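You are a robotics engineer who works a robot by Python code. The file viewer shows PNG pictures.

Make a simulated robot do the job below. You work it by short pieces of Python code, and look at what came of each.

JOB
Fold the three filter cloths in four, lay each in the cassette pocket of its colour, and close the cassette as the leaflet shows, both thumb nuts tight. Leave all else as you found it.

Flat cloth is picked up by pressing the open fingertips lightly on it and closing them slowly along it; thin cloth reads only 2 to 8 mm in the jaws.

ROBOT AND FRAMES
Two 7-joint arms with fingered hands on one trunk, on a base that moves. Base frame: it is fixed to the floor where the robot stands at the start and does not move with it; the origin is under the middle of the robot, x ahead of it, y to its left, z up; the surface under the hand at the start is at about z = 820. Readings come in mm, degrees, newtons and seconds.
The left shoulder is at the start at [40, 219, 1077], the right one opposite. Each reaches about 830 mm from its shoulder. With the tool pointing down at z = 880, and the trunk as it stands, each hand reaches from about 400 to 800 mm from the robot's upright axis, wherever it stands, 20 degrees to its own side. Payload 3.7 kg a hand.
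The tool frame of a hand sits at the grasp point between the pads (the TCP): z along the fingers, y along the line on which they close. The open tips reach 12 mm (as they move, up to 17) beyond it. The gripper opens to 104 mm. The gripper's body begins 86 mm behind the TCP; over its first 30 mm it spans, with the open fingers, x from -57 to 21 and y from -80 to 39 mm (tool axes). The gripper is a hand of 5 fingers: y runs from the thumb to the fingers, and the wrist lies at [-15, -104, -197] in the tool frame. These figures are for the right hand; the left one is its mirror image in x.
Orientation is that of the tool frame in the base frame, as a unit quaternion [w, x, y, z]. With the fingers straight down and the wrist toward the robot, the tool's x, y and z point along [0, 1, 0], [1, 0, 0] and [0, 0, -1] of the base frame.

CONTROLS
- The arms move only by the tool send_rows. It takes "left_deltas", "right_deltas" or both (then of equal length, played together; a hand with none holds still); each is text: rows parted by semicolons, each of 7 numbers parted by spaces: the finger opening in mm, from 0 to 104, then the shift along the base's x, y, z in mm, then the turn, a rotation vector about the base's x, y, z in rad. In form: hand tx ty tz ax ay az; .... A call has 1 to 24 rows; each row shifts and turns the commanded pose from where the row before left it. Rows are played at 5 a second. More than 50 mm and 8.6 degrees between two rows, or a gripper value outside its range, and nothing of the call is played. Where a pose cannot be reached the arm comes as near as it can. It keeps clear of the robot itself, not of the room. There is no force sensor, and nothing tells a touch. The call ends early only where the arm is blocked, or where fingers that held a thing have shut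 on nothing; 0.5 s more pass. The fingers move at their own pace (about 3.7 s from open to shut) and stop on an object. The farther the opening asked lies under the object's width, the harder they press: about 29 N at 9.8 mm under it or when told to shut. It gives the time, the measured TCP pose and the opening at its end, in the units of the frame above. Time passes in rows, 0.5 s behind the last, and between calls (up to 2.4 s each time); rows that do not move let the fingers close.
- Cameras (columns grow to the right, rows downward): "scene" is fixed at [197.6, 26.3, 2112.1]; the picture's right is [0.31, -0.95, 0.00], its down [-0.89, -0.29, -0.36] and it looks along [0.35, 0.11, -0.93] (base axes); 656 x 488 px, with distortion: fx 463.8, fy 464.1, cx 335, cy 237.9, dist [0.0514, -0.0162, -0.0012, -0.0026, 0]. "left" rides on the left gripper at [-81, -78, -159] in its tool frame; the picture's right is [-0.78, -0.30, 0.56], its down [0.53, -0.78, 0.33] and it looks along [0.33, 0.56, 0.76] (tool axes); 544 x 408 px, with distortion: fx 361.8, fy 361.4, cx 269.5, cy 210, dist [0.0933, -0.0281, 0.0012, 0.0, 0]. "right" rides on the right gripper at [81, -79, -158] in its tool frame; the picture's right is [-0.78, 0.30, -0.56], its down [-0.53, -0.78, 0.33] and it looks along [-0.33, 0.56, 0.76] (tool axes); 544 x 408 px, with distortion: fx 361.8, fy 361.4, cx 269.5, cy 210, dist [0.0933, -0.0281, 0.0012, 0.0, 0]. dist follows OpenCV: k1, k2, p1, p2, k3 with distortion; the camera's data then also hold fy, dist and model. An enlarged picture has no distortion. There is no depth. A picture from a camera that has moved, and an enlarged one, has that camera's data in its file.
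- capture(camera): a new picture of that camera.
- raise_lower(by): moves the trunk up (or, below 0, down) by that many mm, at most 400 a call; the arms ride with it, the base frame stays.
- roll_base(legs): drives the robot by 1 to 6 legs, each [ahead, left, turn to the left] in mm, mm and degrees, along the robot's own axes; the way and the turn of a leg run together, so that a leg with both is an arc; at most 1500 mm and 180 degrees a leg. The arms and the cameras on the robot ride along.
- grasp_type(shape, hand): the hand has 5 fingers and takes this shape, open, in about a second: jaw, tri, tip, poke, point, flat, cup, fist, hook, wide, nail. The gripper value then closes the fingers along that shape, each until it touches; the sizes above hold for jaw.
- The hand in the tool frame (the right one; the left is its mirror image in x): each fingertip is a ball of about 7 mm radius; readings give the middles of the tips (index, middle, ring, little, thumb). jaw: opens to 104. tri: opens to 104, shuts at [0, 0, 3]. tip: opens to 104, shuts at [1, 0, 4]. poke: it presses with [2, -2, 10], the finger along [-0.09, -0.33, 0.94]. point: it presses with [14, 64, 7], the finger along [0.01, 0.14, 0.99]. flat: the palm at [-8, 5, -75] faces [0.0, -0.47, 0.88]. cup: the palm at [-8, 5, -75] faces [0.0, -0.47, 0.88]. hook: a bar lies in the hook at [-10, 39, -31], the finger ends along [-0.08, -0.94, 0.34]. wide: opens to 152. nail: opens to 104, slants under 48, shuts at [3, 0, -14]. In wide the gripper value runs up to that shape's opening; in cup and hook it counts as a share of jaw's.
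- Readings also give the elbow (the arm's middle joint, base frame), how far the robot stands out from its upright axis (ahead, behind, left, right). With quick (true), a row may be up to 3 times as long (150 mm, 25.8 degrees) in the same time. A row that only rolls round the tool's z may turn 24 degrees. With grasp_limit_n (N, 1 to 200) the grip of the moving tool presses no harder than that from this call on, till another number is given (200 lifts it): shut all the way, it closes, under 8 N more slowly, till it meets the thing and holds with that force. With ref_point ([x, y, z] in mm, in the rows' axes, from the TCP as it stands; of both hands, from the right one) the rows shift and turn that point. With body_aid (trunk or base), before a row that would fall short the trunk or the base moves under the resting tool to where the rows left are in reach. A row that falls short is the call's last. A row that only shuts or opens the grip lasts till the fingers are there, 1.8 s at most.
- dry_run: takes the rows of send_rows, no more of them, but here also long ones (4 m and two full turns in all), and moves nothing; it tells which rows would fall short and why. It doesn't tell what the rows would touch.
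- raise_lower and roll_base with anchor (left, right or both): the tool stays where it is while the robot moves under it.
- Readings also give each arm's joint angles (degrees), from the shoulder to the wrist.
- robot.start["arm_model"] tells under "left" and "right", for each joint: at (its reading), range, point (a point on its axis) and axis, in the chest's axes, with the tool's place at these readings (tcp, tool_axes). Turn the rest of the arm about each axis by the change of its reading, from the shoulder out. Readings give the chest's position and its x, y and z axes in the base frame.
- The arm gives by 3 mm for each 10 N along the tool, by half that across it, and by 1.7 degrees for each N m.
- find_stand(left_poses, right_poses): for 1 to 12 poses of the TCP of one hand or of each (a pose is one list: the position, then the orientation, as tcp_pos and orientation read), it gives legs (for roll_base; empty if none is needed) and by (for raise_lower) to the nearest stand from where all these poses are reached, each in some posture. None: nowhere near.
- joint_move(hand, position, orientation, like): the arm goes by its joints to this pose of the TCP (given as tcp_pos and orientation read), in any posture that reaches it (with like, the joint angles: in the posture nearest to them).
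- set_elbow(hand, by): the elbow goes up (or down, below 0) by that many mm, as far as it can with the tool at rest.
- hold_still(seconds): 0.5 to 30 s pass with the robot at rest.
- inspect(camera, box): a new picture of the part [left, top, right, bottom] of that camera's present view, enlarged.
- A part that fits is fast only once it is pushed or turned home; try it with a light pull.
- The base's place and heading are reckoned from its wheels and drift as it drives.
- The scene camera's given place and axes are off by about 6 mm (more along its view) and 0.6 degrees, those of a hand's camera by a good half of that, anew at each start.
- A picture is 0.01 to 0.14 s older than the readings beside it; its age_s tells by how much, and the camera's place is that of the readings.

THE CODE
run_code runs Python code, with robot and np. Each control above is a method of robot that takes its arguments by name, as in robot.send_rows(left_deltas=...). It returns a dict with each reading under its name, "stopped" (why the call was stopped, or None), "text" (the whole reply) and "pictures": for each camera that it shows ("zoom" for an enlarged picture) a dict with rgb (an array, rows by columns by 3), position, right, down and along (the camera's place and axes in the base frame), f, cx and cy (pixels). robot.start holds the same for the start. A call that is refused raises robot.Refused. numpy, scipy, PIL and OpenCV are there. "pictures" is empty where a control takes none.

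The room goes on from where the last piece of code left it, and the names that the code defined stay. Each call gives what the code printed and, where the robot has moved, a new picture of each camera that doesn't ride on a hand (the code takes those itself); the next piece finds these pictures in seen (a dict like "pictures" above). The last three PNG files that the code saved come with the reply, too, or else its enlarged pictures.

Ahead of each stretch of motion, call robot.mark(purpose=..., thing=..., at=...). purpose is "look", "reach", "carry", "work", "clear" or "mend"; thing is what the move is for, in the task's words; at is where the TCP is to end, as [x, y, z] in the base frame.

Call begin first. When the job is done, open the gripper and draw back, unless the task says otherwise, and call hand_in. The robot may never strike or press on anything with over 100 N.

Request:
begin()

```text
The code runs in /workdir/runs/start0.
clock: 0.0
left_tcp_pos: [429.3, 409.6, 954.6]
left_orientation: [-0.003, 0.705, 0.709, -0.001]
left_grip_width: 103.5
left_shape: jaw
left_fingertips: [[-6.2, 58.2, 2.8], [10.8, 59.0, 4.1], [28.2, 60.0, 0.6], [42.6, 56.9, -19.6], [-0.2, -58.9, 2.2]]
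left_joint angles: [28.1, 58.3, 10.0, 116.1, 60.9, -103.2, 17.4]
left_elbow: [134.0, 490.9, 942.0]
right_tcp_pos: [429.1, 3.8, 996.4]
right_orientation: [0.001, 0.709, 0.705, -0.002]
right_grip_width: 103.8
right_shape: jaw
right_fingertips: [[6.2, 57.9, 3.4], [-10.2, 59.4, 3.8], [-28.3, 59.0, -0.1], [-42.9, 56.7, -19.0], [-0.7, -58.8, 1.9]]
right_joint angles: [107.7, 19.1, -85.0, 113.0, -107.3, 96.1, -87.6]
right_elbow: [331.1, -304.1, 1172.1]
trunk travel left (down, up): [-314.0, 157.0]
robot x, y, heading: [4.2, -3.5, -0.1]
stands out: [500.0, 390.0, 570.0, 360.0]
chest position: [1.3, 1.9, 1076.3]
chest axes: [[1.0, 0.0, -0.0013], [0.0, 1.0, -0.0017], [0.0013, 0.0017, 1.0]]
at 0 s; pictures: scene
```

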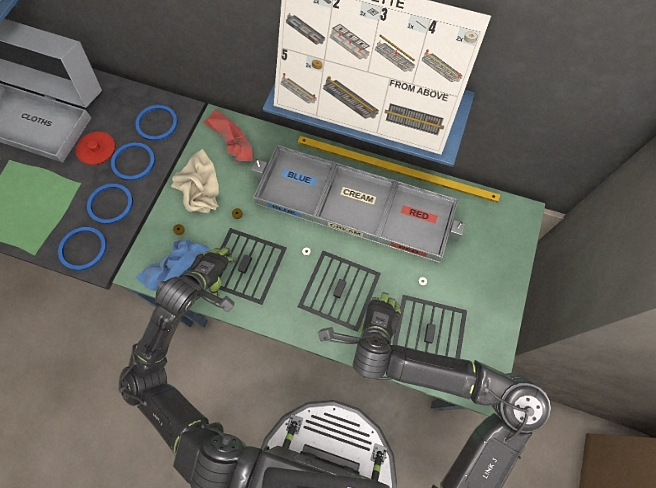

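```python
from PIL import Image
import numpy as np, cv2
print(robot.start.keys())
def save(p,name,s=1):
    im=Image.fromarray(p['rgb'] if isinstance(p,dict) else p)
    if s!=1: im=im.resize((int(im.width*s),int(im.height*s)),Image.LANCZOS)
    im.save(name)
r=robot.inspect(camera='scene',box=[265,0,500,165]); save(r['pictures']['zoom'],'a.png')
print(r['text'])
print({k:(v if k!='rgb' else v.shape) for k,v in r['pictures']['zoom'].items()})
r=robot.inspect(camera='scene',box=[130,90,330,320]); save(r['pictures']['zoom'],'b.png')
r=robot.inspect(camera='scene',box=[240,120,520,370]); save(r['pictures']['zoom'],'c.png')
print(robot.start['arm_model'])
```

```text
dict_keys(['stopped', 'text', 'clock', 'left_tcp_pos', 'left_orientation', 'left_grip_width', 'left_shape', 'left_fingertips', 'left_joint angles', 'left_elbow', 'right_tcp_pos', 'right_orientation', 'right_grip_width', 'right_shape', 'right_fingertips', 'right_joint angles', 'right_elbow', 'trunk travel left (down, up)', 'robot x, y, heading', 'stands out', 'chest position', 'chest axes', 'pictures', 'arm_model'])
2.80 times; it has an f, cx and cy of its own
{'position': array([ 197.6,   26.3, 2112.1]), 'right': array([ 0.3061, -0.952 ,  0.    ]), 'down': array([-0.8867, -0.2851, -0.3639]), 'along': array([ 0.3464,  0.1114, -0.9315]), 'f': 1300.7, 'cx': 195.5, 'cy': 674.6, 'age_s': 0.047, 'rgb': (489, 656, 3)}
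{'left': {'at': [28.05, 58.29, 10.0, 116.05, 60.89, -103.18, 17.42], 'range': [[-66.0, 170.0], [-23.0, 147.0], [-147.0, 147.0], [2.0, 144.0], [-164.0, 164.0], [-115.0, 115.0], [-172.0, 172.0]], 'point': [[38.6, 148.8, 0.9], [38.6, 217.3, 1.0], [62.2, 298.4, -43.0], [133.2, 489.2, -133.7], [201.7, 477.9, -67.7], [322.9, 419.6, 79.1], [355.9, 420.0, 35.1]], 'axis': [[0.0, -1.0, -0.0017], [0.8819, -0.0008, 0.4715], [-0.2478, -0.8515, 0.4621], [0.5482, -0.5165, -0.6578], [-0.6088, 0.2928, -0.7373], [-0.2344, -0.9543, -0.1855], [-0.5992, -0.0084, 0.8006]], 'slides': [False, False, False, False, False, False, False], 'tcp': [426.8, 406.4, -118.6], 'tool_axes': [[-0.0055, 1.0, 0.0064], [1.0, 0.0055, -0.0033], [-0.0033, 0.0064, -1.0]]}, 'right': {'at': [107.73, 19.1, -84.96, 113.03, -107.34, 96.07, -87.64], 'range': [[-66.0, 170.0], [-23.0, 147.0], [-147.0, 147.0], [2.0, 144.0], [-164.0, 164.0], [-115.0, 115.0], [-172.0, 172.0]], 'point': [[38.6, -152.4, 0.4], [38.6, -221.0, 0.3], [124.2, -252.1, 27.7], [329.6, -306.1, 95.4], [339.9, -211.6, 107.6], [321.8, -13.7, 119.0], [354.9, -13.9, 75.1]], 'axis': [[0.0, -1.0, -0.0017], [0.3058, 0.0016, -0.9521], [0.8997, -0.3277, 0.2884], [-0.3319, -0.0846, 0.9395], [-0.091, 0.9942, 0.0573], [-0.7973, -0.0383, -0.6024], [0.603, -0.0052, -0.7977]], 'slides': [False, False, False, False, False, False, False], 'tcp': [426.6, 0.3, -78.2], 'tool_axes': [[0.0054, 1.0, -0.0024], [1.0, -0.0054, 0.0015], [0.0015, -0.0024, -1.0]]}}
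at 0 s; pictures: a.png, b.png, c.png
```

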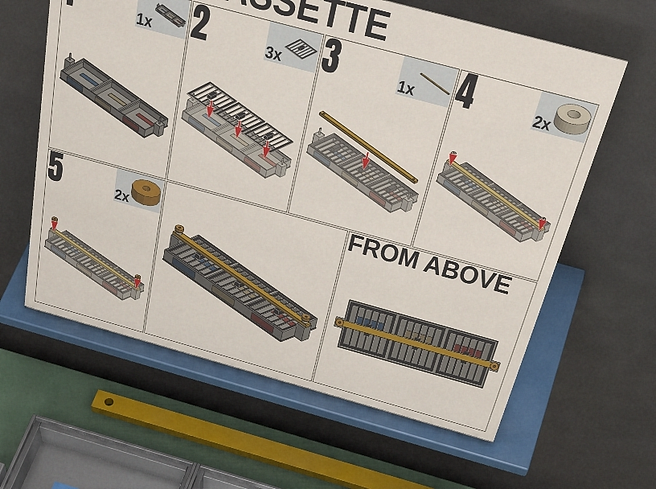

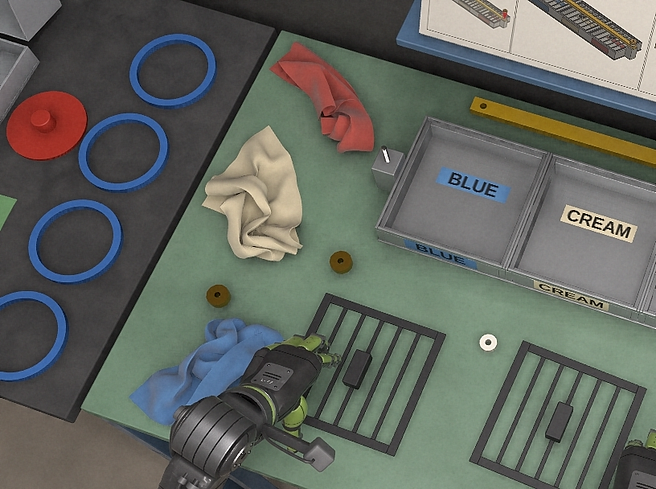

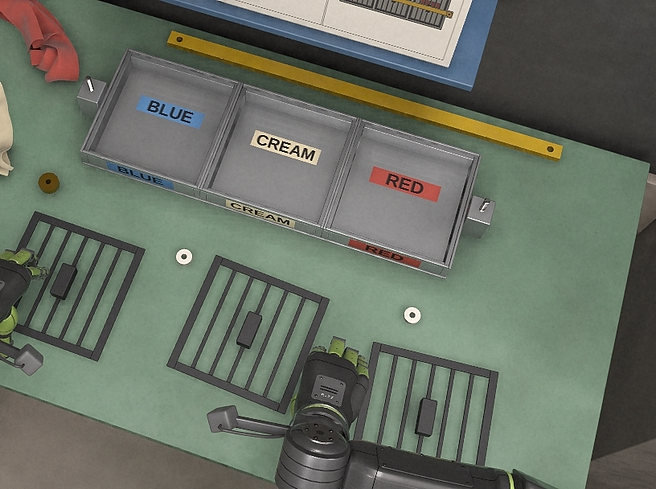

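```python
r=robot.inspect(camera='scene',box=[275,0,385,82]); save(r['pictures']['zoom'],'a.png',1.5)
r=robot.inspect(camera='scene',box=[375,5,485,87]); save(r['pictures']['zoom'],'b.png',1.5)
r=robot.inspect(camera='scene',box=[275,50,455,160]); save(r['pictures']['zoom'],'c.png',1.5)
```

```text
at 0 s; pictures: a.png, b.png, c.png
```

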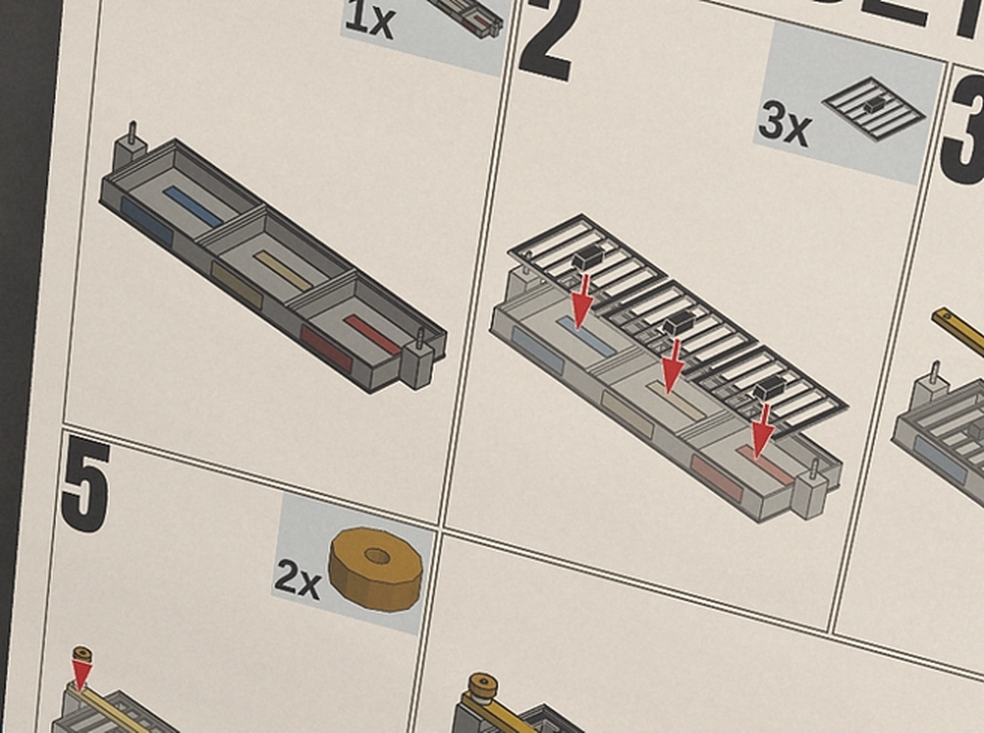

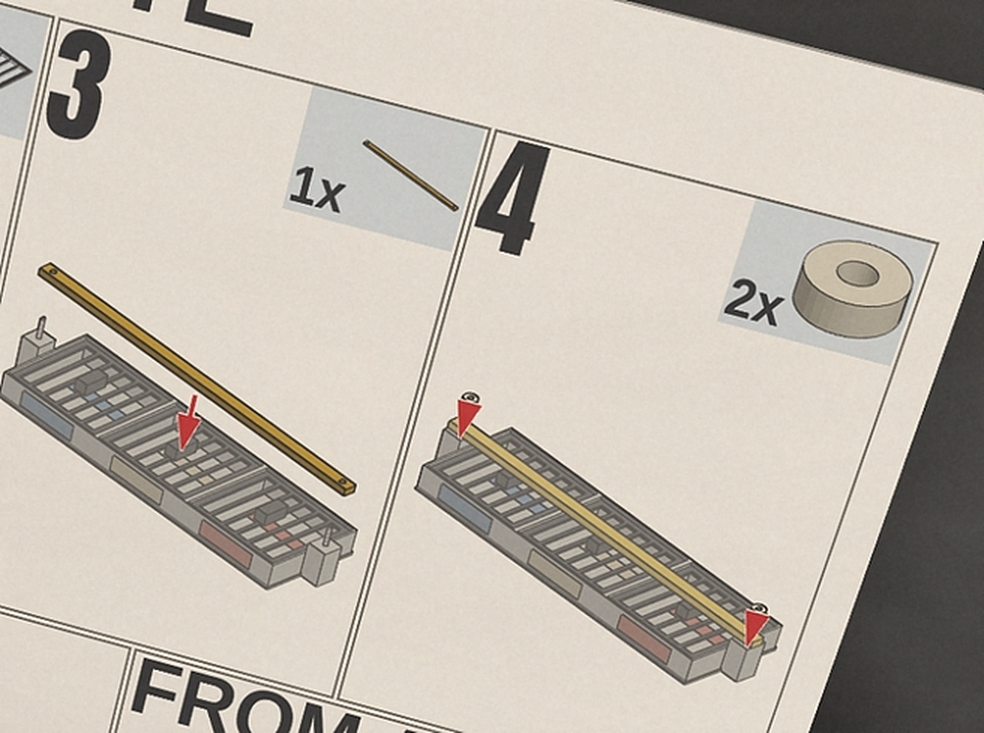

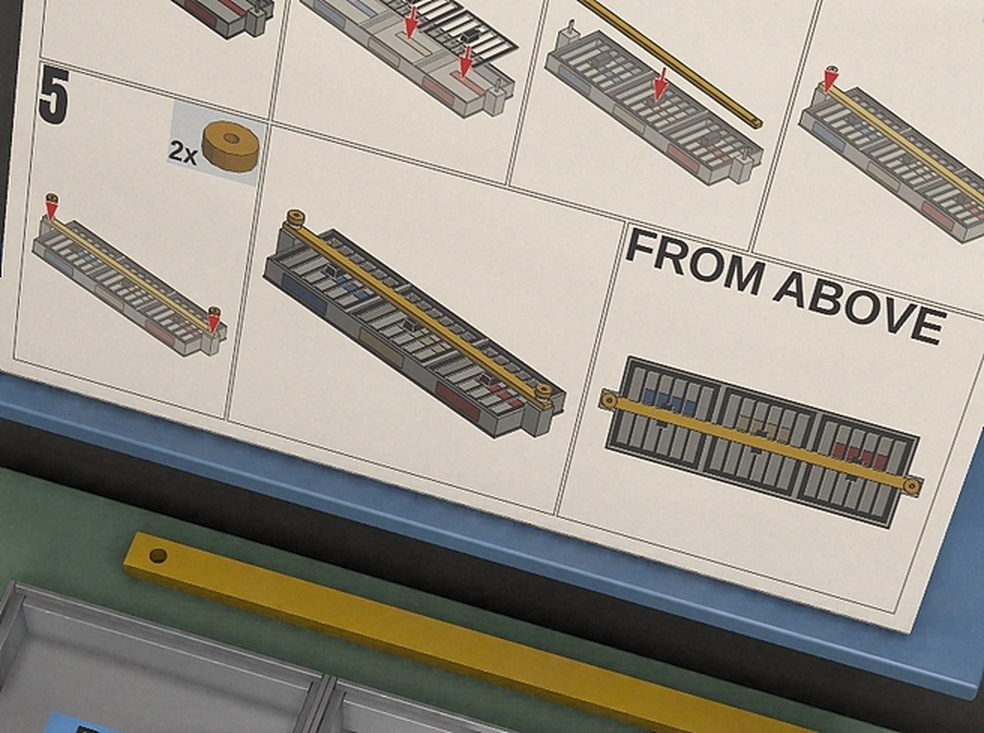

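```python
L0=robot.capture(camera='left')['pictures']['left']; save(L0,'a.png',2)
R0=robot.capture(camera='right')['pictures']['right']; save(R0,'b.png',2)
S0=robot.capture(camera='scene')['pictures']['scene']; save(S0,'c.png',2)
for p in (L0,R0,S0): print({k:(v if k!='rgb' else v.shape) for k,v in p.items()})
```

```text
{'position': array([ 351.2,  327.6, 1113.9]), 'right': array([-0.2948, -0.7751, -0.5589]), 'down': array([-0.7817,  0.532 , -0.3254]), 'along': array([ 0.5495,  0.341 , -0.7627]), 'f': 361.8, 'cx': 269.5, 'cy': 210.0, 'fy': 361.4, 'dist': array([ 0.0933, -0.0281,  0.0012,  0.    ,  0.    ]), 'model': 'radial', 'age_s': 0.046, 'rgb': (408, 544, 3)}
{'position': array([ 351.2,   86.2, 1154.2]), 'right': array([ 0.2924, -0.7754,  0.5597]), 'down': array([-0.78  , -0.532 , -0.3295]), 'along': array([ 0.5533, -0.3402, -0.7604]), 'f': 361.8, 'cx': 269.5, 'cy': 210.0, 'fy': 361.4, 'dist': array([ 0.0933, -0.0281,  0.0012,  0.    ,  0.    ]), 'model': 'radial', 'age_s': 0.026, 'rgb': (408, 544, 3)}
{'position': array([ 197.6,   26.3, 2112.1]), 'right': array([ 0.3061, -0.952 ,  0.    ]), 'down': array([-0.8867, -0.2851, -0.3639]), 'along': array([ 0.3464,  0.1114, -0.9315]), 'f': 463.8, 'cx': 335.0, 'cy': 237.9, 'fy': 464.1, 'dist': array([ 0.0514, -0.0162, -0.0012, -0.0026,  0.    ]), 'model': 'radial', 'age_s': 0.047, 'rgb': (488, 656, 3)}
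at 0 s; pictures: a.png, b.png, c.png
```

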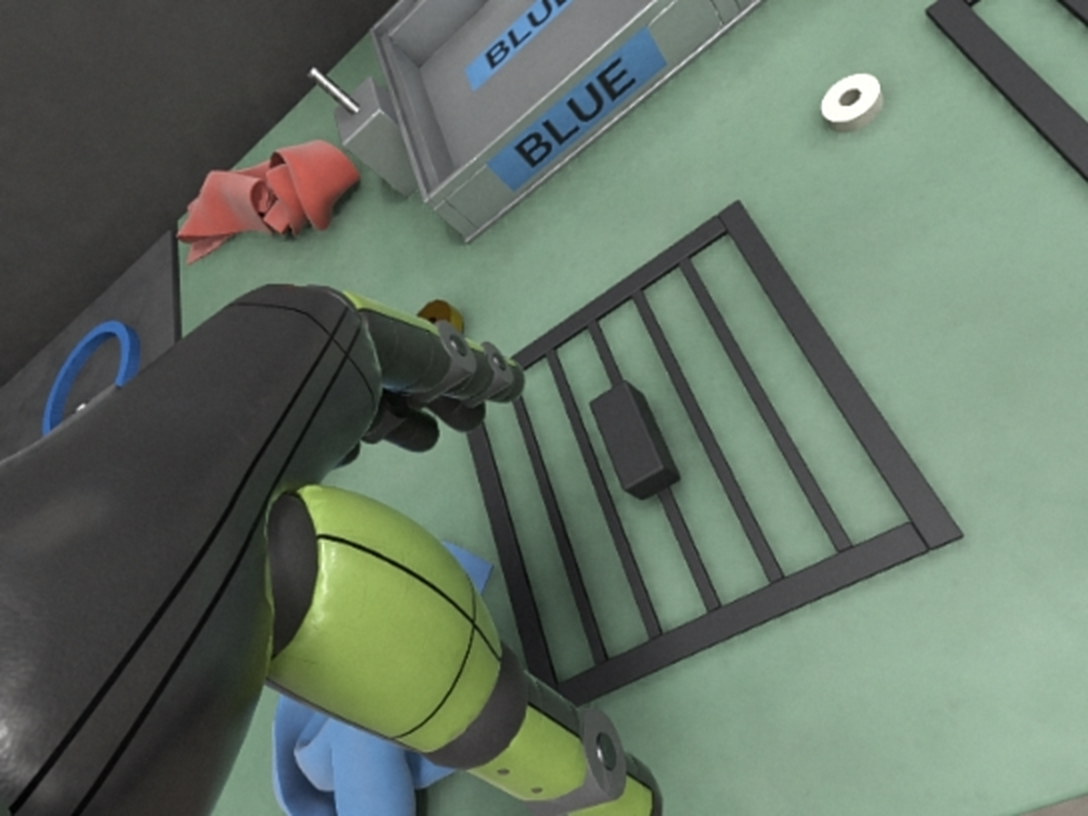

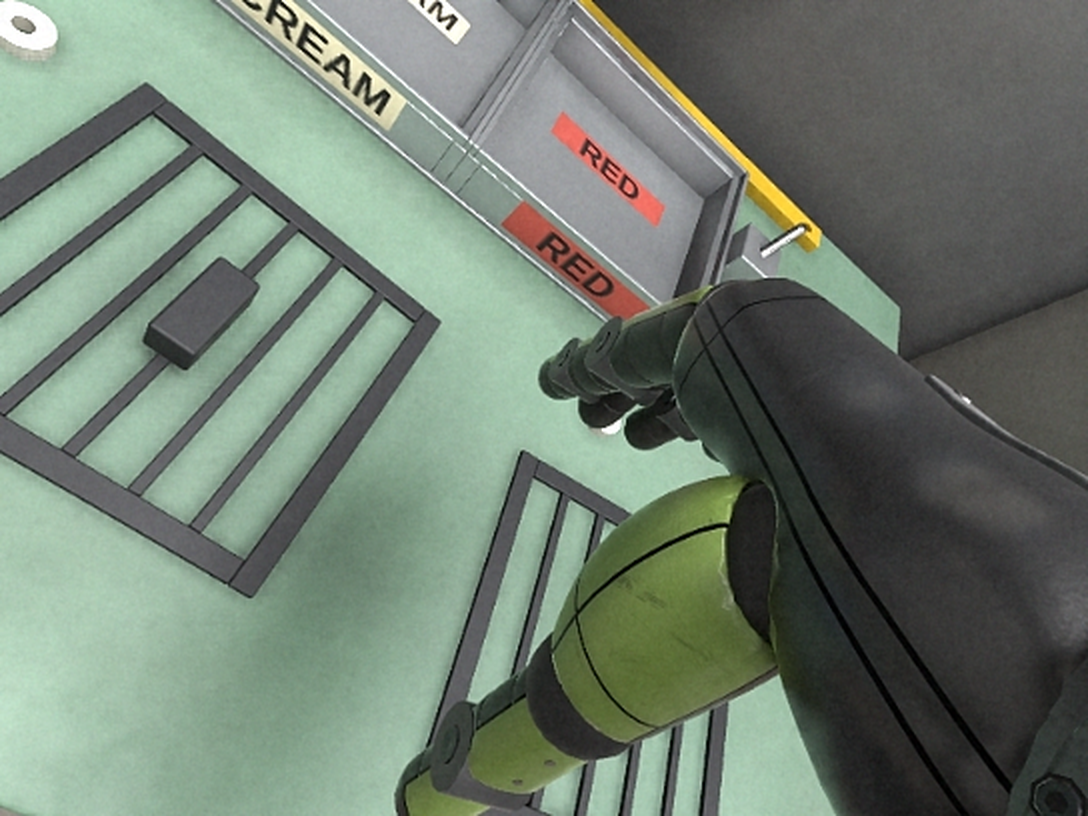

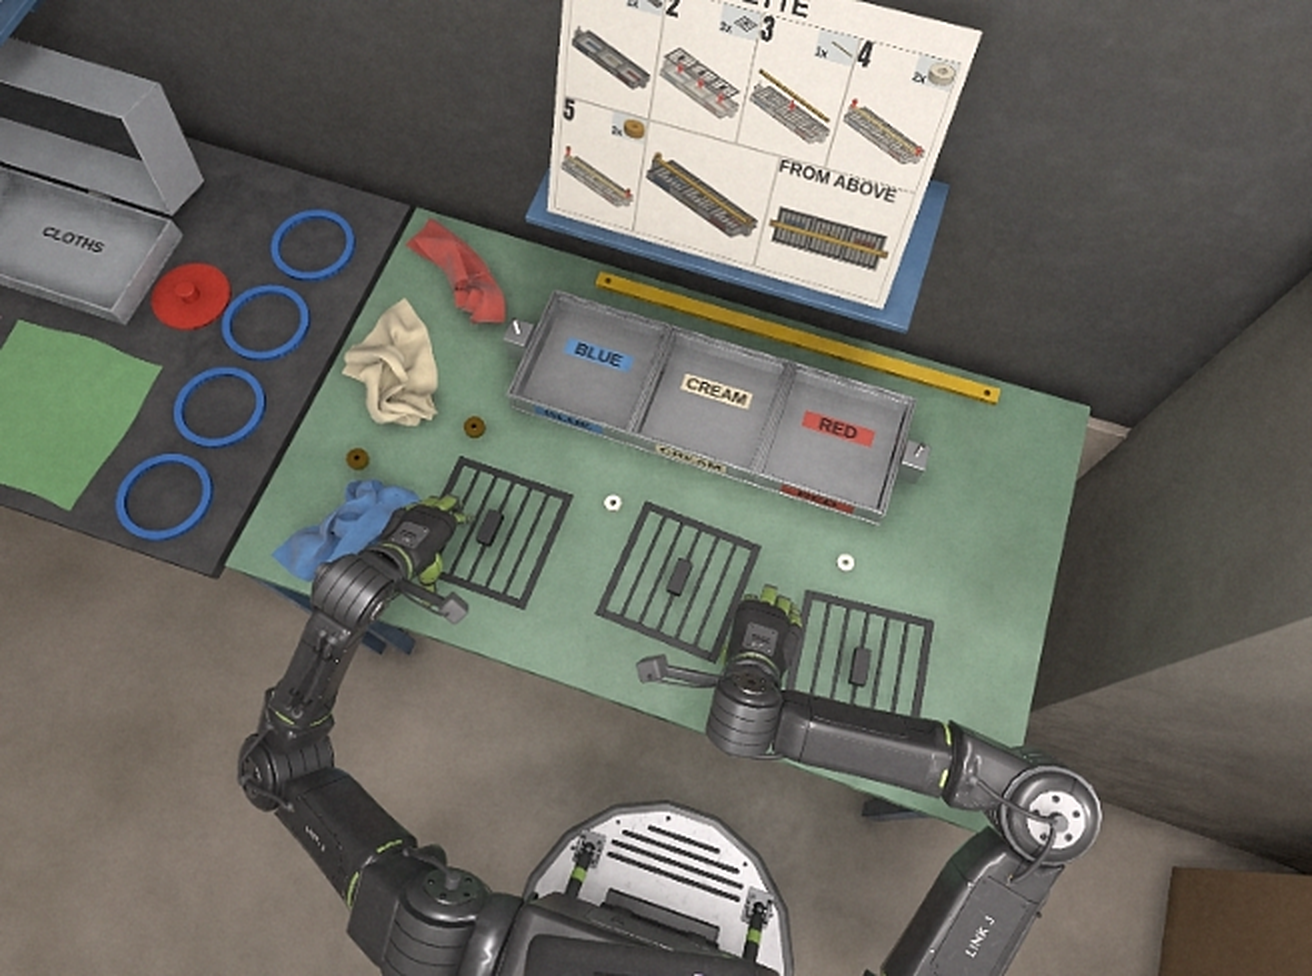

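```python
from scipy.spatial.transform import Rotation as Rot
from PIL import ImageDraw
def Kof(p):
    return np.array([[p['f'],0,p['cx']],[0,p.get('fy',p['f']),p['cy']],[0,0,1.]])
def Rof(p):
    R=np.array([p['right'],p['down'],p['along']],float)
    u,s,vt=np.linalg.svd(R); return u@vt
def proj(p,X):
    X=np.asarray(X,float); sh=X.shape[:-1]
    c=(X.reshape(-1,3)-p['position'])@Rof(p).T
    x=c[:,0]/c[:,2]; y=c[:,1]/c[:,2]
    d=p.get('dist')
    if d is not None:
        r2=x*x+y*y; k=1+d[0]*r2+d[1]*r2*r2+d[4]*r2**3
        x,y=x*k+2*d[2]*x*y+d[3]*(r2+2*x*x), y*k+d[2]*(r2+2*y*y)+2*d[3]*x*y
        bad=(r2>2.0)
        x=np.where(bad,1e3,x)
    x=np.where(c[:,2]<=0,1e3,x)
    return np.stack([x*p['f']+p['cx'],y*p.get('fy',p['f'])+p['cy']],-1).reshape(sh+(2,))
def ray(p,uv):
    d=p.get('dist'); 
    n=cv2.undistortPoints(np.array([[uv]],float),Kof(p),None if d is None else np.array(d,float))[0,0]
    v=Rof(p).T@np.array([n[0],n[1],1.]); return v/np.linalg.norm(v)
def hit(p,uv,z):
    v=ray(p,uv); o=np.array(p['position'],float); return o+v*(z-o[2])/v[2]
def tri(obs):
    A=np.zeros((3,3)); b=np.zeros(3)
    for p,uv in obs:
        v=ray(p,uv); M=np.eye(3)-np.outer(v,v); A+=M; b+=M@p['position']
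    X=np.linalg.solve(A,b)
    res=[np.linalg.norm(np.cross(X-p['position'],ray(p,uv))) for p,uv in obs]
    return X.round(1),np.round(res,1)
def ortho(p,x0,x1,y0,y1,z,s=1.0,grid=50,name=None):
    # picture: up = +x, left = +y
    xs=x1-(np.arange(int((x1-x0)*s))+.5)/s; ys=y1-(np.arange(int((y1-y0)*s))+.5)/s
    Y,X=np.meshgrid(ys,xs); uv=proj(p,np.stack([X,Y,np.full_like(X,z)],-1)).astype(np.float32)
    im=cv2.remap(p['rgb'],uv[...,0],uv[...,1],cv2.INTER_CUBIC)
    if grid:
        I=Image.fromarray(im); D=ImageDraw.Draw(I,'RGBA')
        for x in range(int(np.ceil(x0/grid)*grid),int(x1)+1,grid):
            v=(x1-x)*s; D.line([(0,v),(I.width,v)],fill=(255,255,0,60)); D.text((2,v-11),str(x),fill=(255,255,0,255))
        for y in range(int(np.ceil(y0/grid)*grid),int(y1)+1,grid):
            u=(y1-y)*s; D.line([(u,0),(u,I.height)],fill=(255,255,0,60)); D.text((u+2,2),str(y),fill=(255,255,0,255))
        im=np.array(I)
    if name: Image.fromarray(im).save(name)
    return im
def zoom(cam,box): return robot.inspect(camera=cam,box=[int(b) for b in box])['pictures']['zoom']
def cap(cam): return robot.capture(camera=cam)['pictures'][cam]
ortho(S0,200,1000,-500,900,820,1.0,name='a.png')
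ortho(L0,300,900,100,750,820,1.4,name='b.png')
ortho(R0,300,900,-350,300,820,1.4,name='c.png')
```

```text
at 0 s; pictures: a.png, b.png, c.png
```

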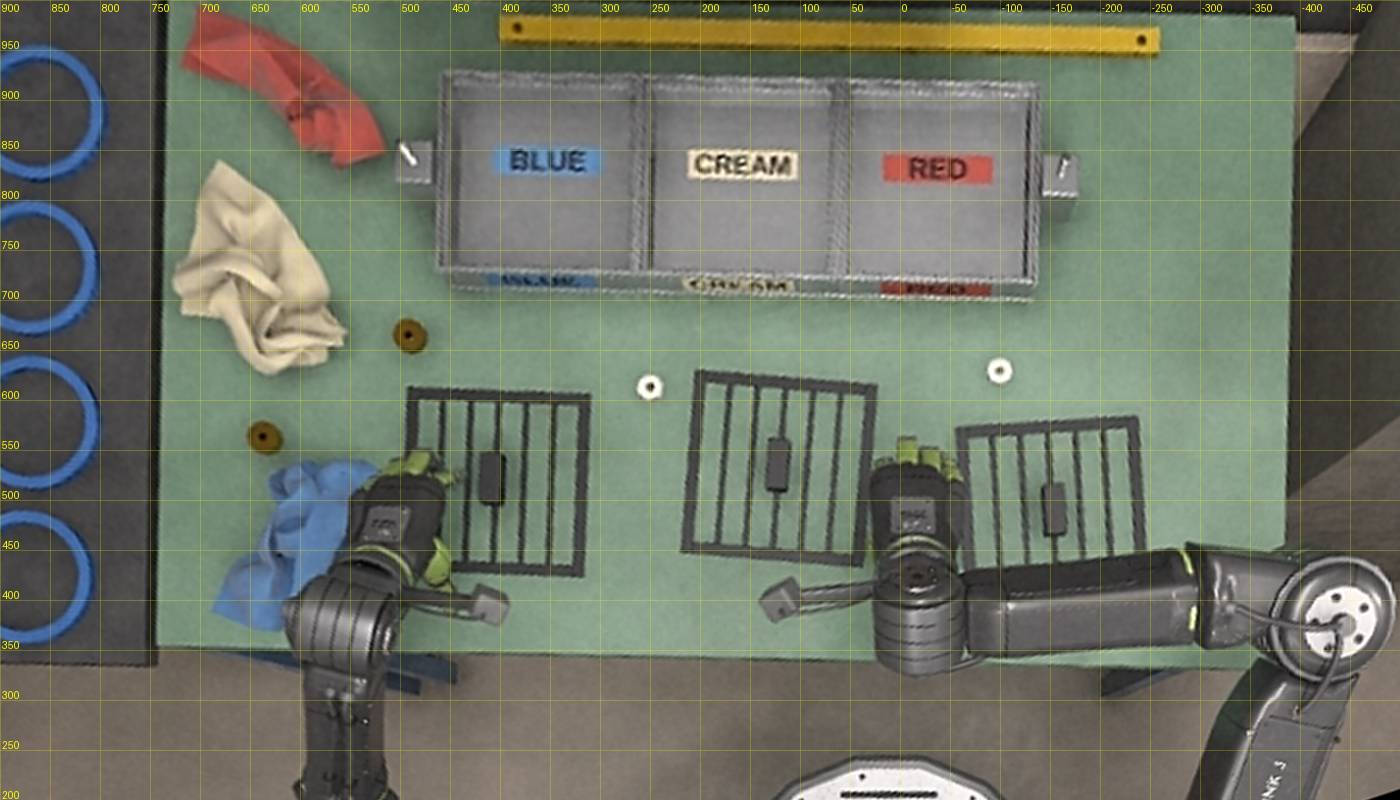

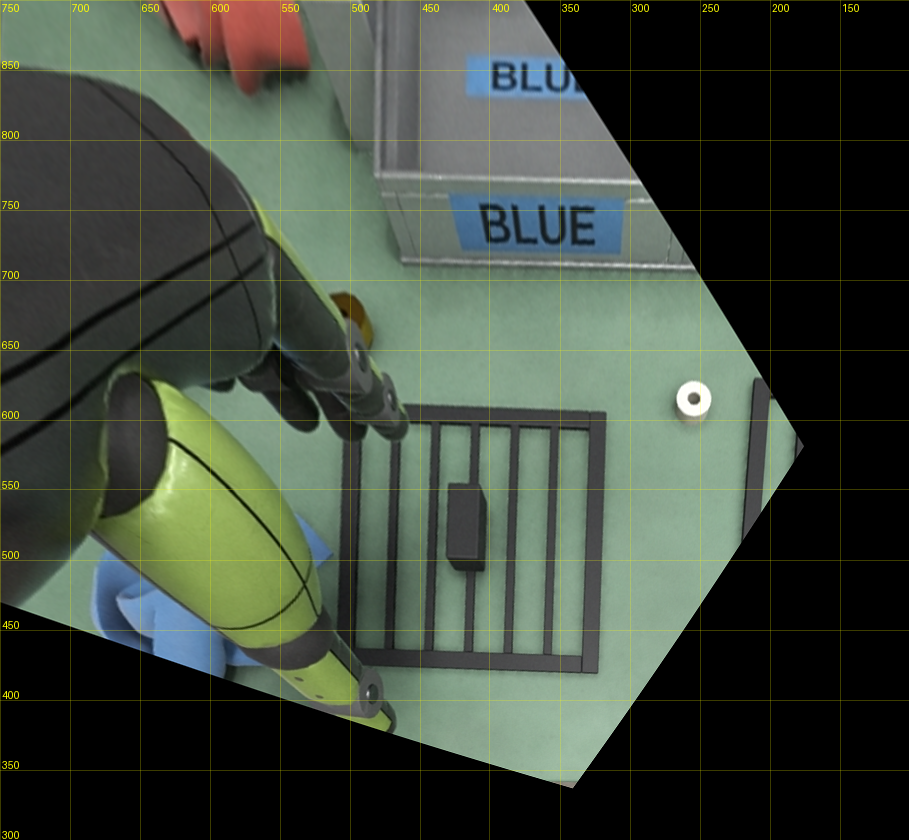

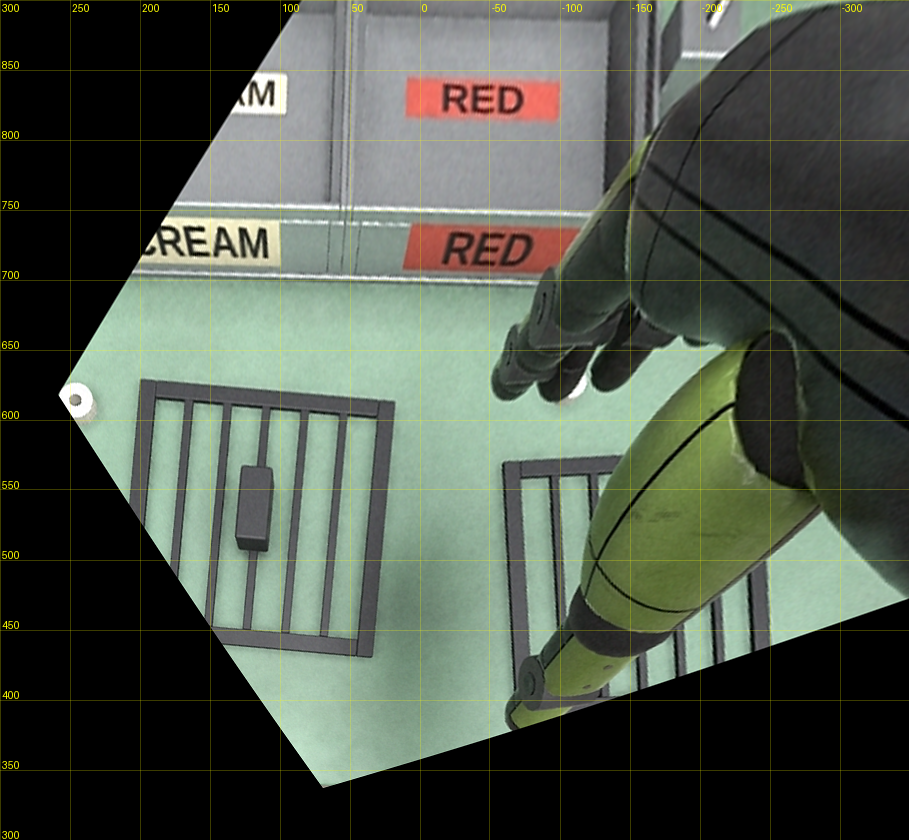

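```python
Zr=zoom('scene',[185,98,275,170]); save(Zr,'a.png',1.5)
Zc=zoom('scene',[155,142,255,222]); save(Zc,'b.png',1.5)
Zb=zoom('scene',[120,218,230,300]); save(Zb,'c.png',1.5)
```

```text
at 0 s; pictures: a.png, b.png, c.png
```

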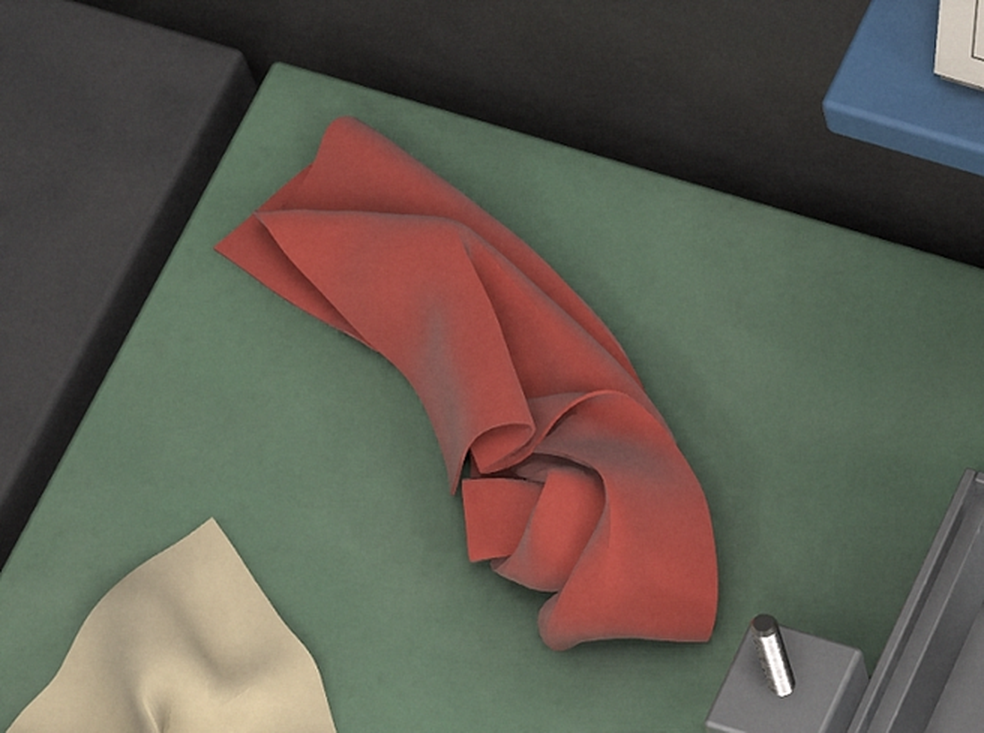

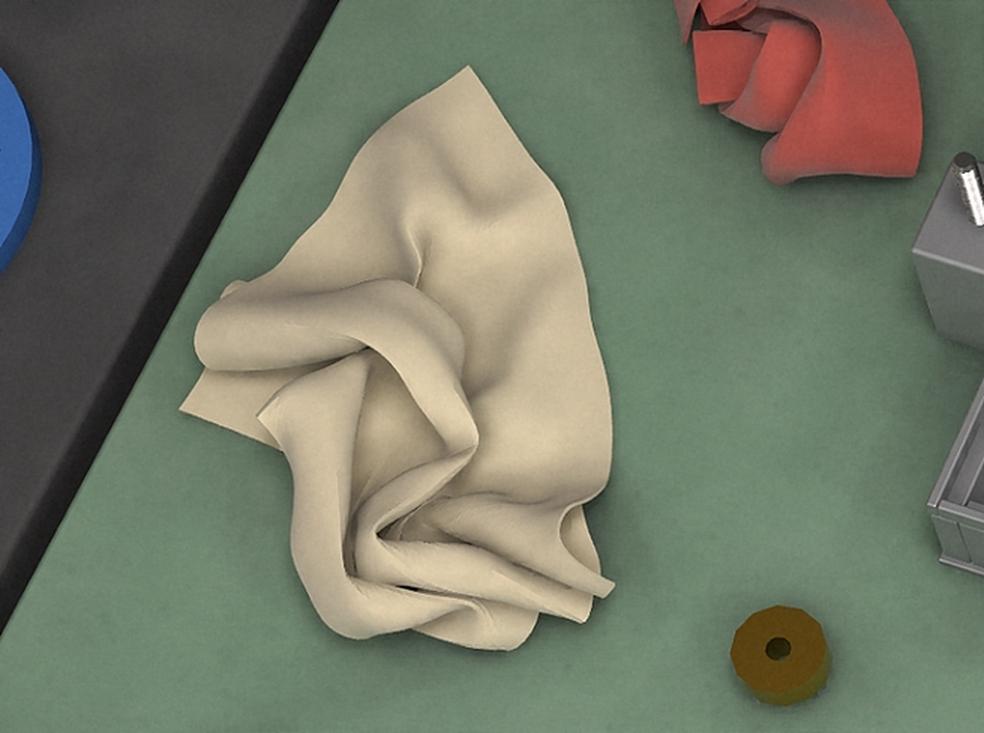

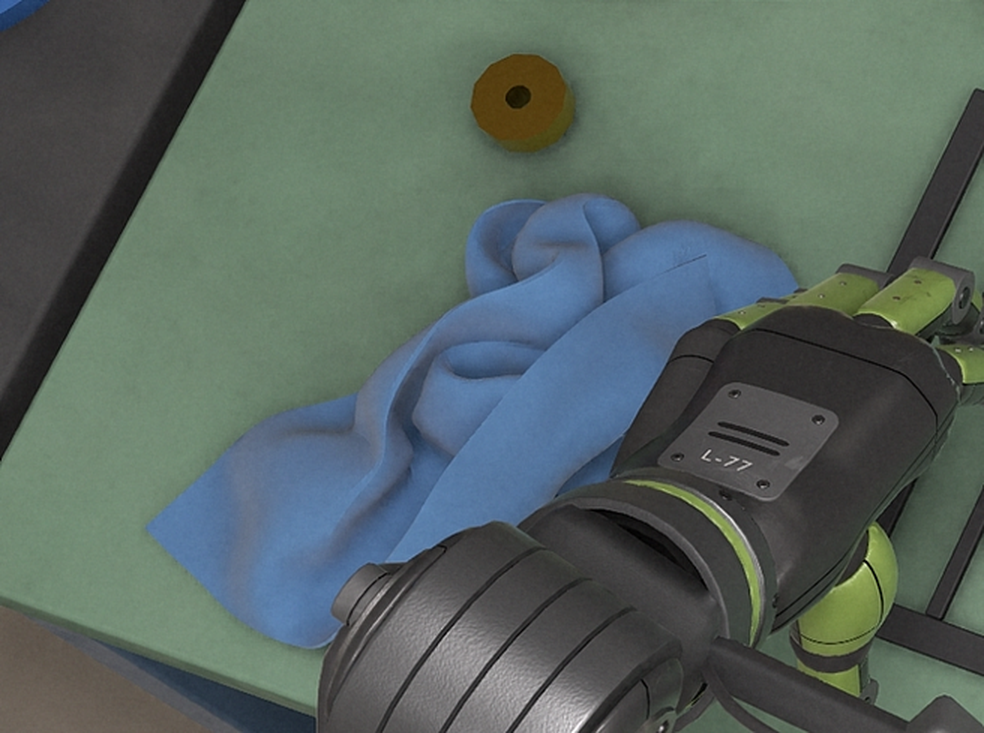

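```python
Z1=zoom('scene',[240,135,350,225]); save(Z1,'a.png',2)
Z2=zoom('scene',[375,175,485,270]); save(Z2,'b.png',2)
Z3=zoom('scene',[285,235,395,335]); save(Z3,'c.png',2)
for p in (Z1,Z2,Z3): print(p['rgb'].shape,p['f'])
```

```text
(489, 656, 3) 2527.6
(489, 656, 3) 2389.7
(489, 656, 3) 2271.7
at 0 s; pictures: a.png, b.png, c.png
```

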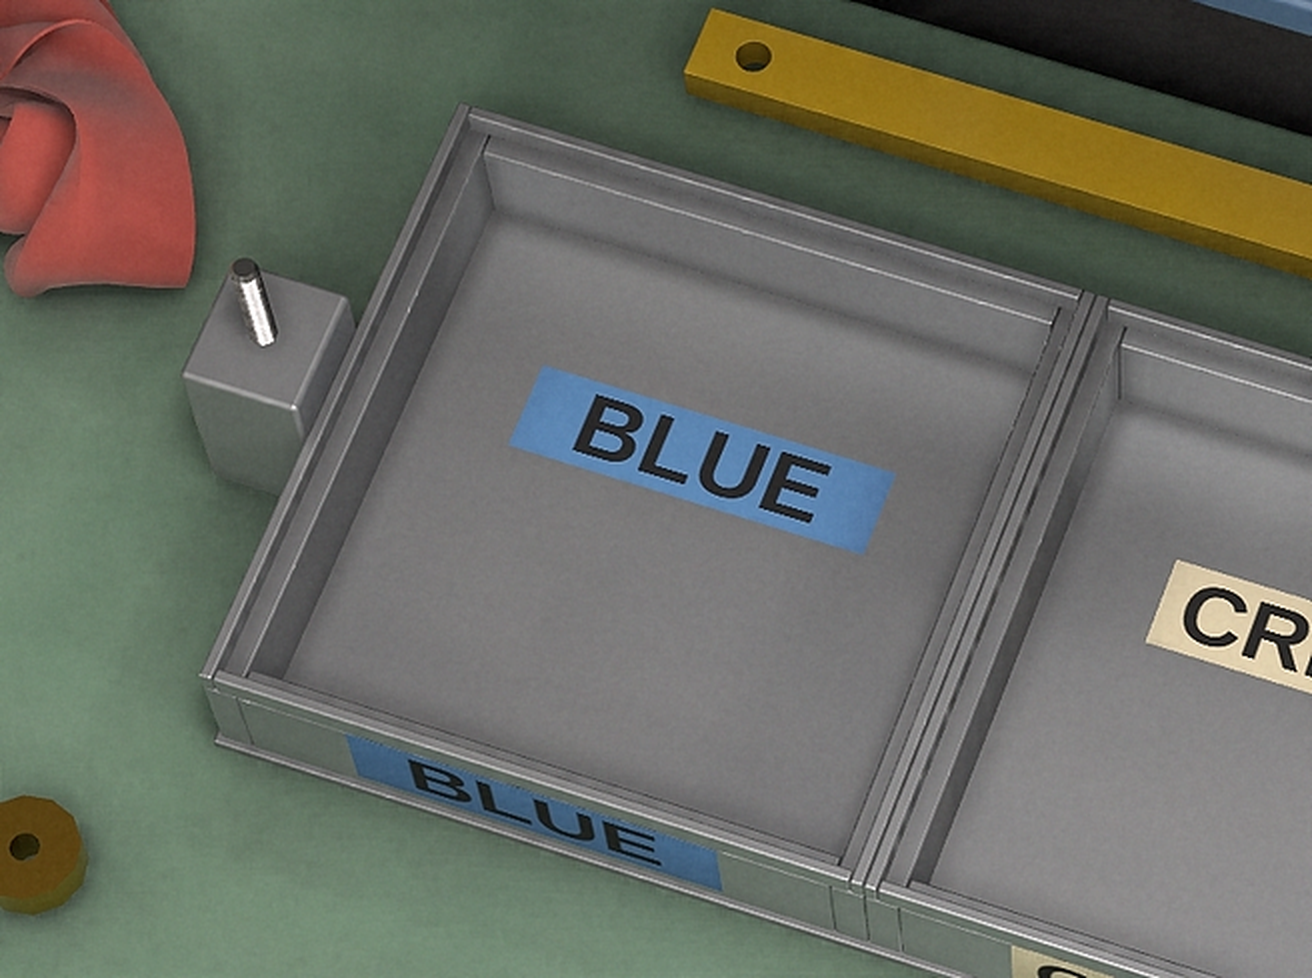

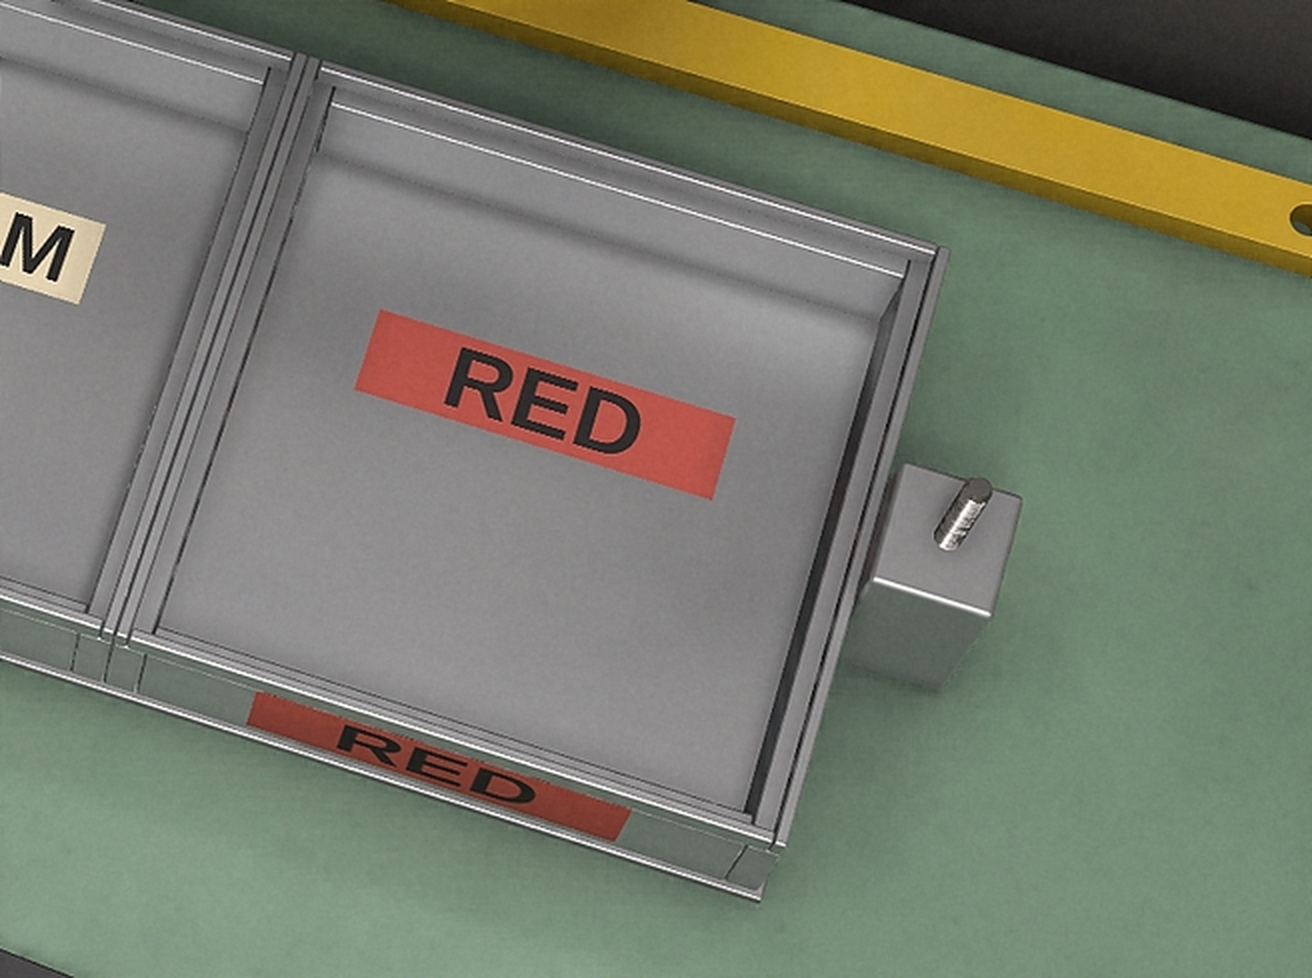

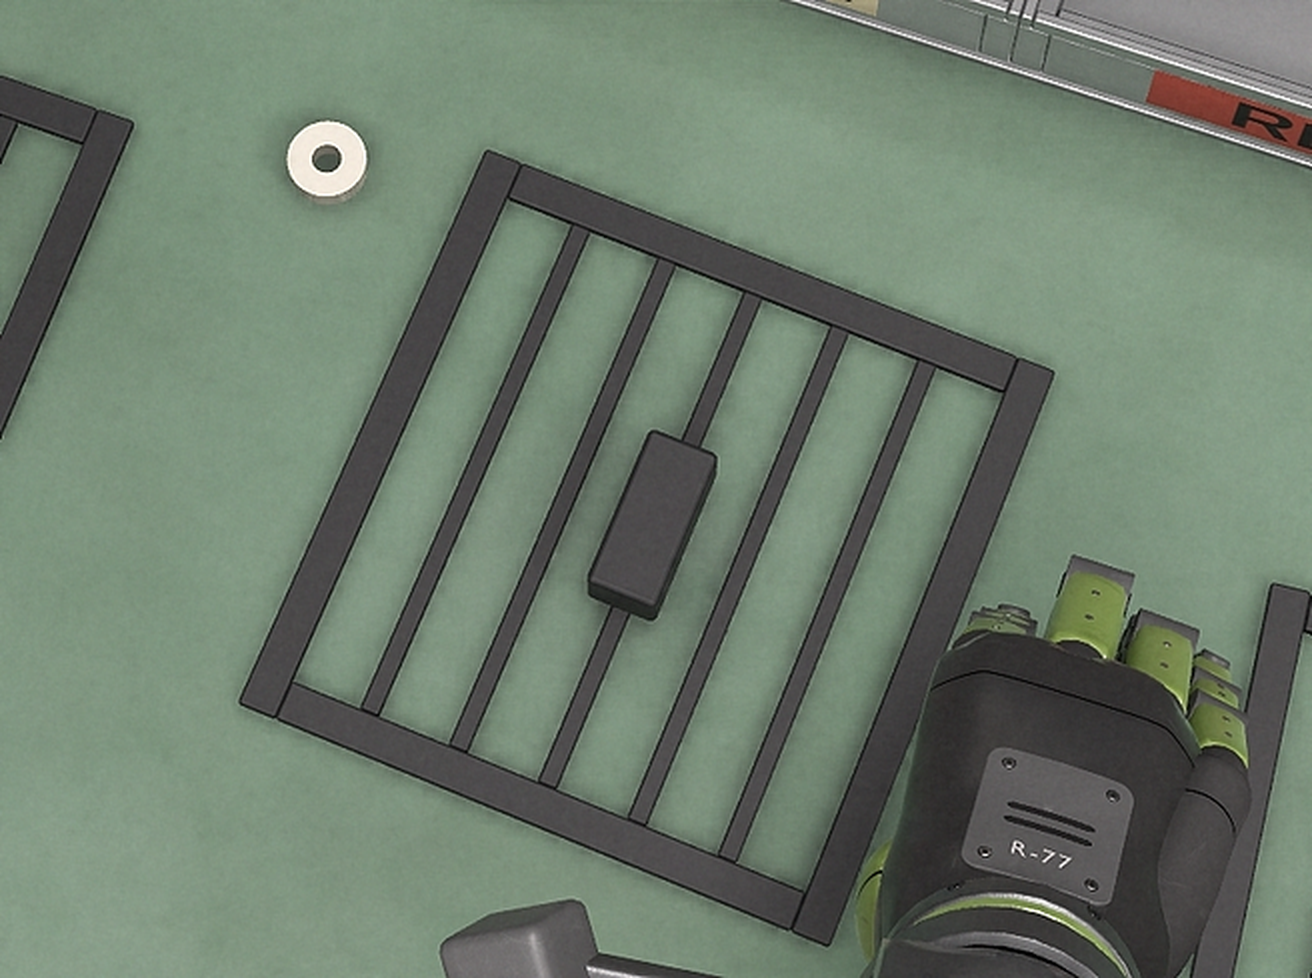

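```python
def P(u,v,s=2): return ((u+.5)/s-.5,(v+.5)/s-.5)
pts={
'g2 far-left':[(Z3,P(487,150)),(R0,P(146,83))],
'g2 far-right':[(Z3,P(1054,372)),(R0,P(440,321))],
'g2 near-right':[(Z3,P(829,943)),(R0,P(251,596))],
'g2 far-left L':[(Z3,P(487,150)),(L0,P(926,11))],
'g2 far-left LR':[(R0,P(146,83)),(L0,P(926,11))],
'g1 far-right':[(Z3,P(133,122)),(L0,P(739,201))],
'washer1':[(Z3,P(327,158)),(L0,P(850,97)),(R0,P(24,26))],
'washer1 LR':[(L0,P(850,97)),(R0,P(24,26))],
'h2 far-left':[(Z3,P(652,431)),(R0,P(221,257))],
'h2 far-right':[(Z3,P(717,454)),(R0,P(258,284))],
'h2 near-left':[(Z3,P(588,579)),(R0,P(149,324))],
'h2 near-right':[(Z3,P(655,605)),(R0,P(191,353))],
'studL top':[(Z1,P(245,269)),(L0,P(314,73))],
'studL base':[(Z1,P(264,337)),(L0,P(354,108))],
'studR top':[(Z2,P(978,488)),(R0,P(805,229))],
'studR base':[(Z2,P(947,539)),(R0,P(765,253))],
'cas near-left top':[(Z1,P(200,676)),(L0,P(424,203))],
'cas near-left bot':[(Z1,P(215,743)),(L0,P(467,243))],
'cas far-left top':[(Z1,P(460,103)),(L0,P(371,31))],
'cas far-right top':[(Z2,P(949,249)),(R0,P(750,175))],
'red lab fl':[(Z2,P(380,309)),(R0,P(562,111))],
'red lab nr':[(Z2,P(713,500)),(R0,P(658,226))],
'blue lab nl':[(Z1,P(510,445)),(L0,P(474,90))],
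}
for k,o in pts.items(): print(k,*tri(o))
```

```text
g2 far-left [631.6 202.2 815.6] [1.7 1.7]
g2 far-right [614.1  19.6 819.6] [1.6 1.6]
g2 near-right [431.1  35.5 824.1] [1. 1.]
g2 far-left L [634.2 206.3 811.9] [2.6 2.6]
g2 far-left LR [642.8 204.9 804.1] [0.8 0.8]
g1 far-right [610.2 313.6 810.3] [3.7 3.7]
washer1 [617.6 250.3 813.8] [3.2 3.4 2.1]
washer1 LR [623.8 251.3 808.8] [1. 1.]
h2 far-left [556.3 126.2 836.7] [1.5 1.5]
h2 far-right [555.4 106.7 836.2] [1. 1.]
h2 near-left [509.1 130.8 834.9] [1.2 1.2]
h2 near-right [507.4 110.8 835.2] [0.6 0.6]
studL top [809.1 470.8 912.7] [5.5 5.5]
studL base [806.  469.3 882.4] [5.9 5.9]
studR top [ 793.8 -156.4  913.4] [3.9 3.9]
studR base [ 792.9 -155.9  880.2] [3.1 3.1]
cas near-left top [710.9 454.2 862.7] [5.6 5.6]
cas near-left bot [710.1 456.5 820.6] [5.4 5.4]
cas far-left top [906.2 450.5 861.5] [5.4 5.4]
cas far-right top [ 891.9 -140.8  860.7] [4.1 4.1]
red lab fl [843.9  12.1 821.1] [2.9 2.9]
red lab nr [811.9 -95.8 824.2] [2.4 2.4]
blue lab nl [825.  409.5 822.9] [5.5 5.5]
at 0 s; pictures: none, as the robot has not moved
```

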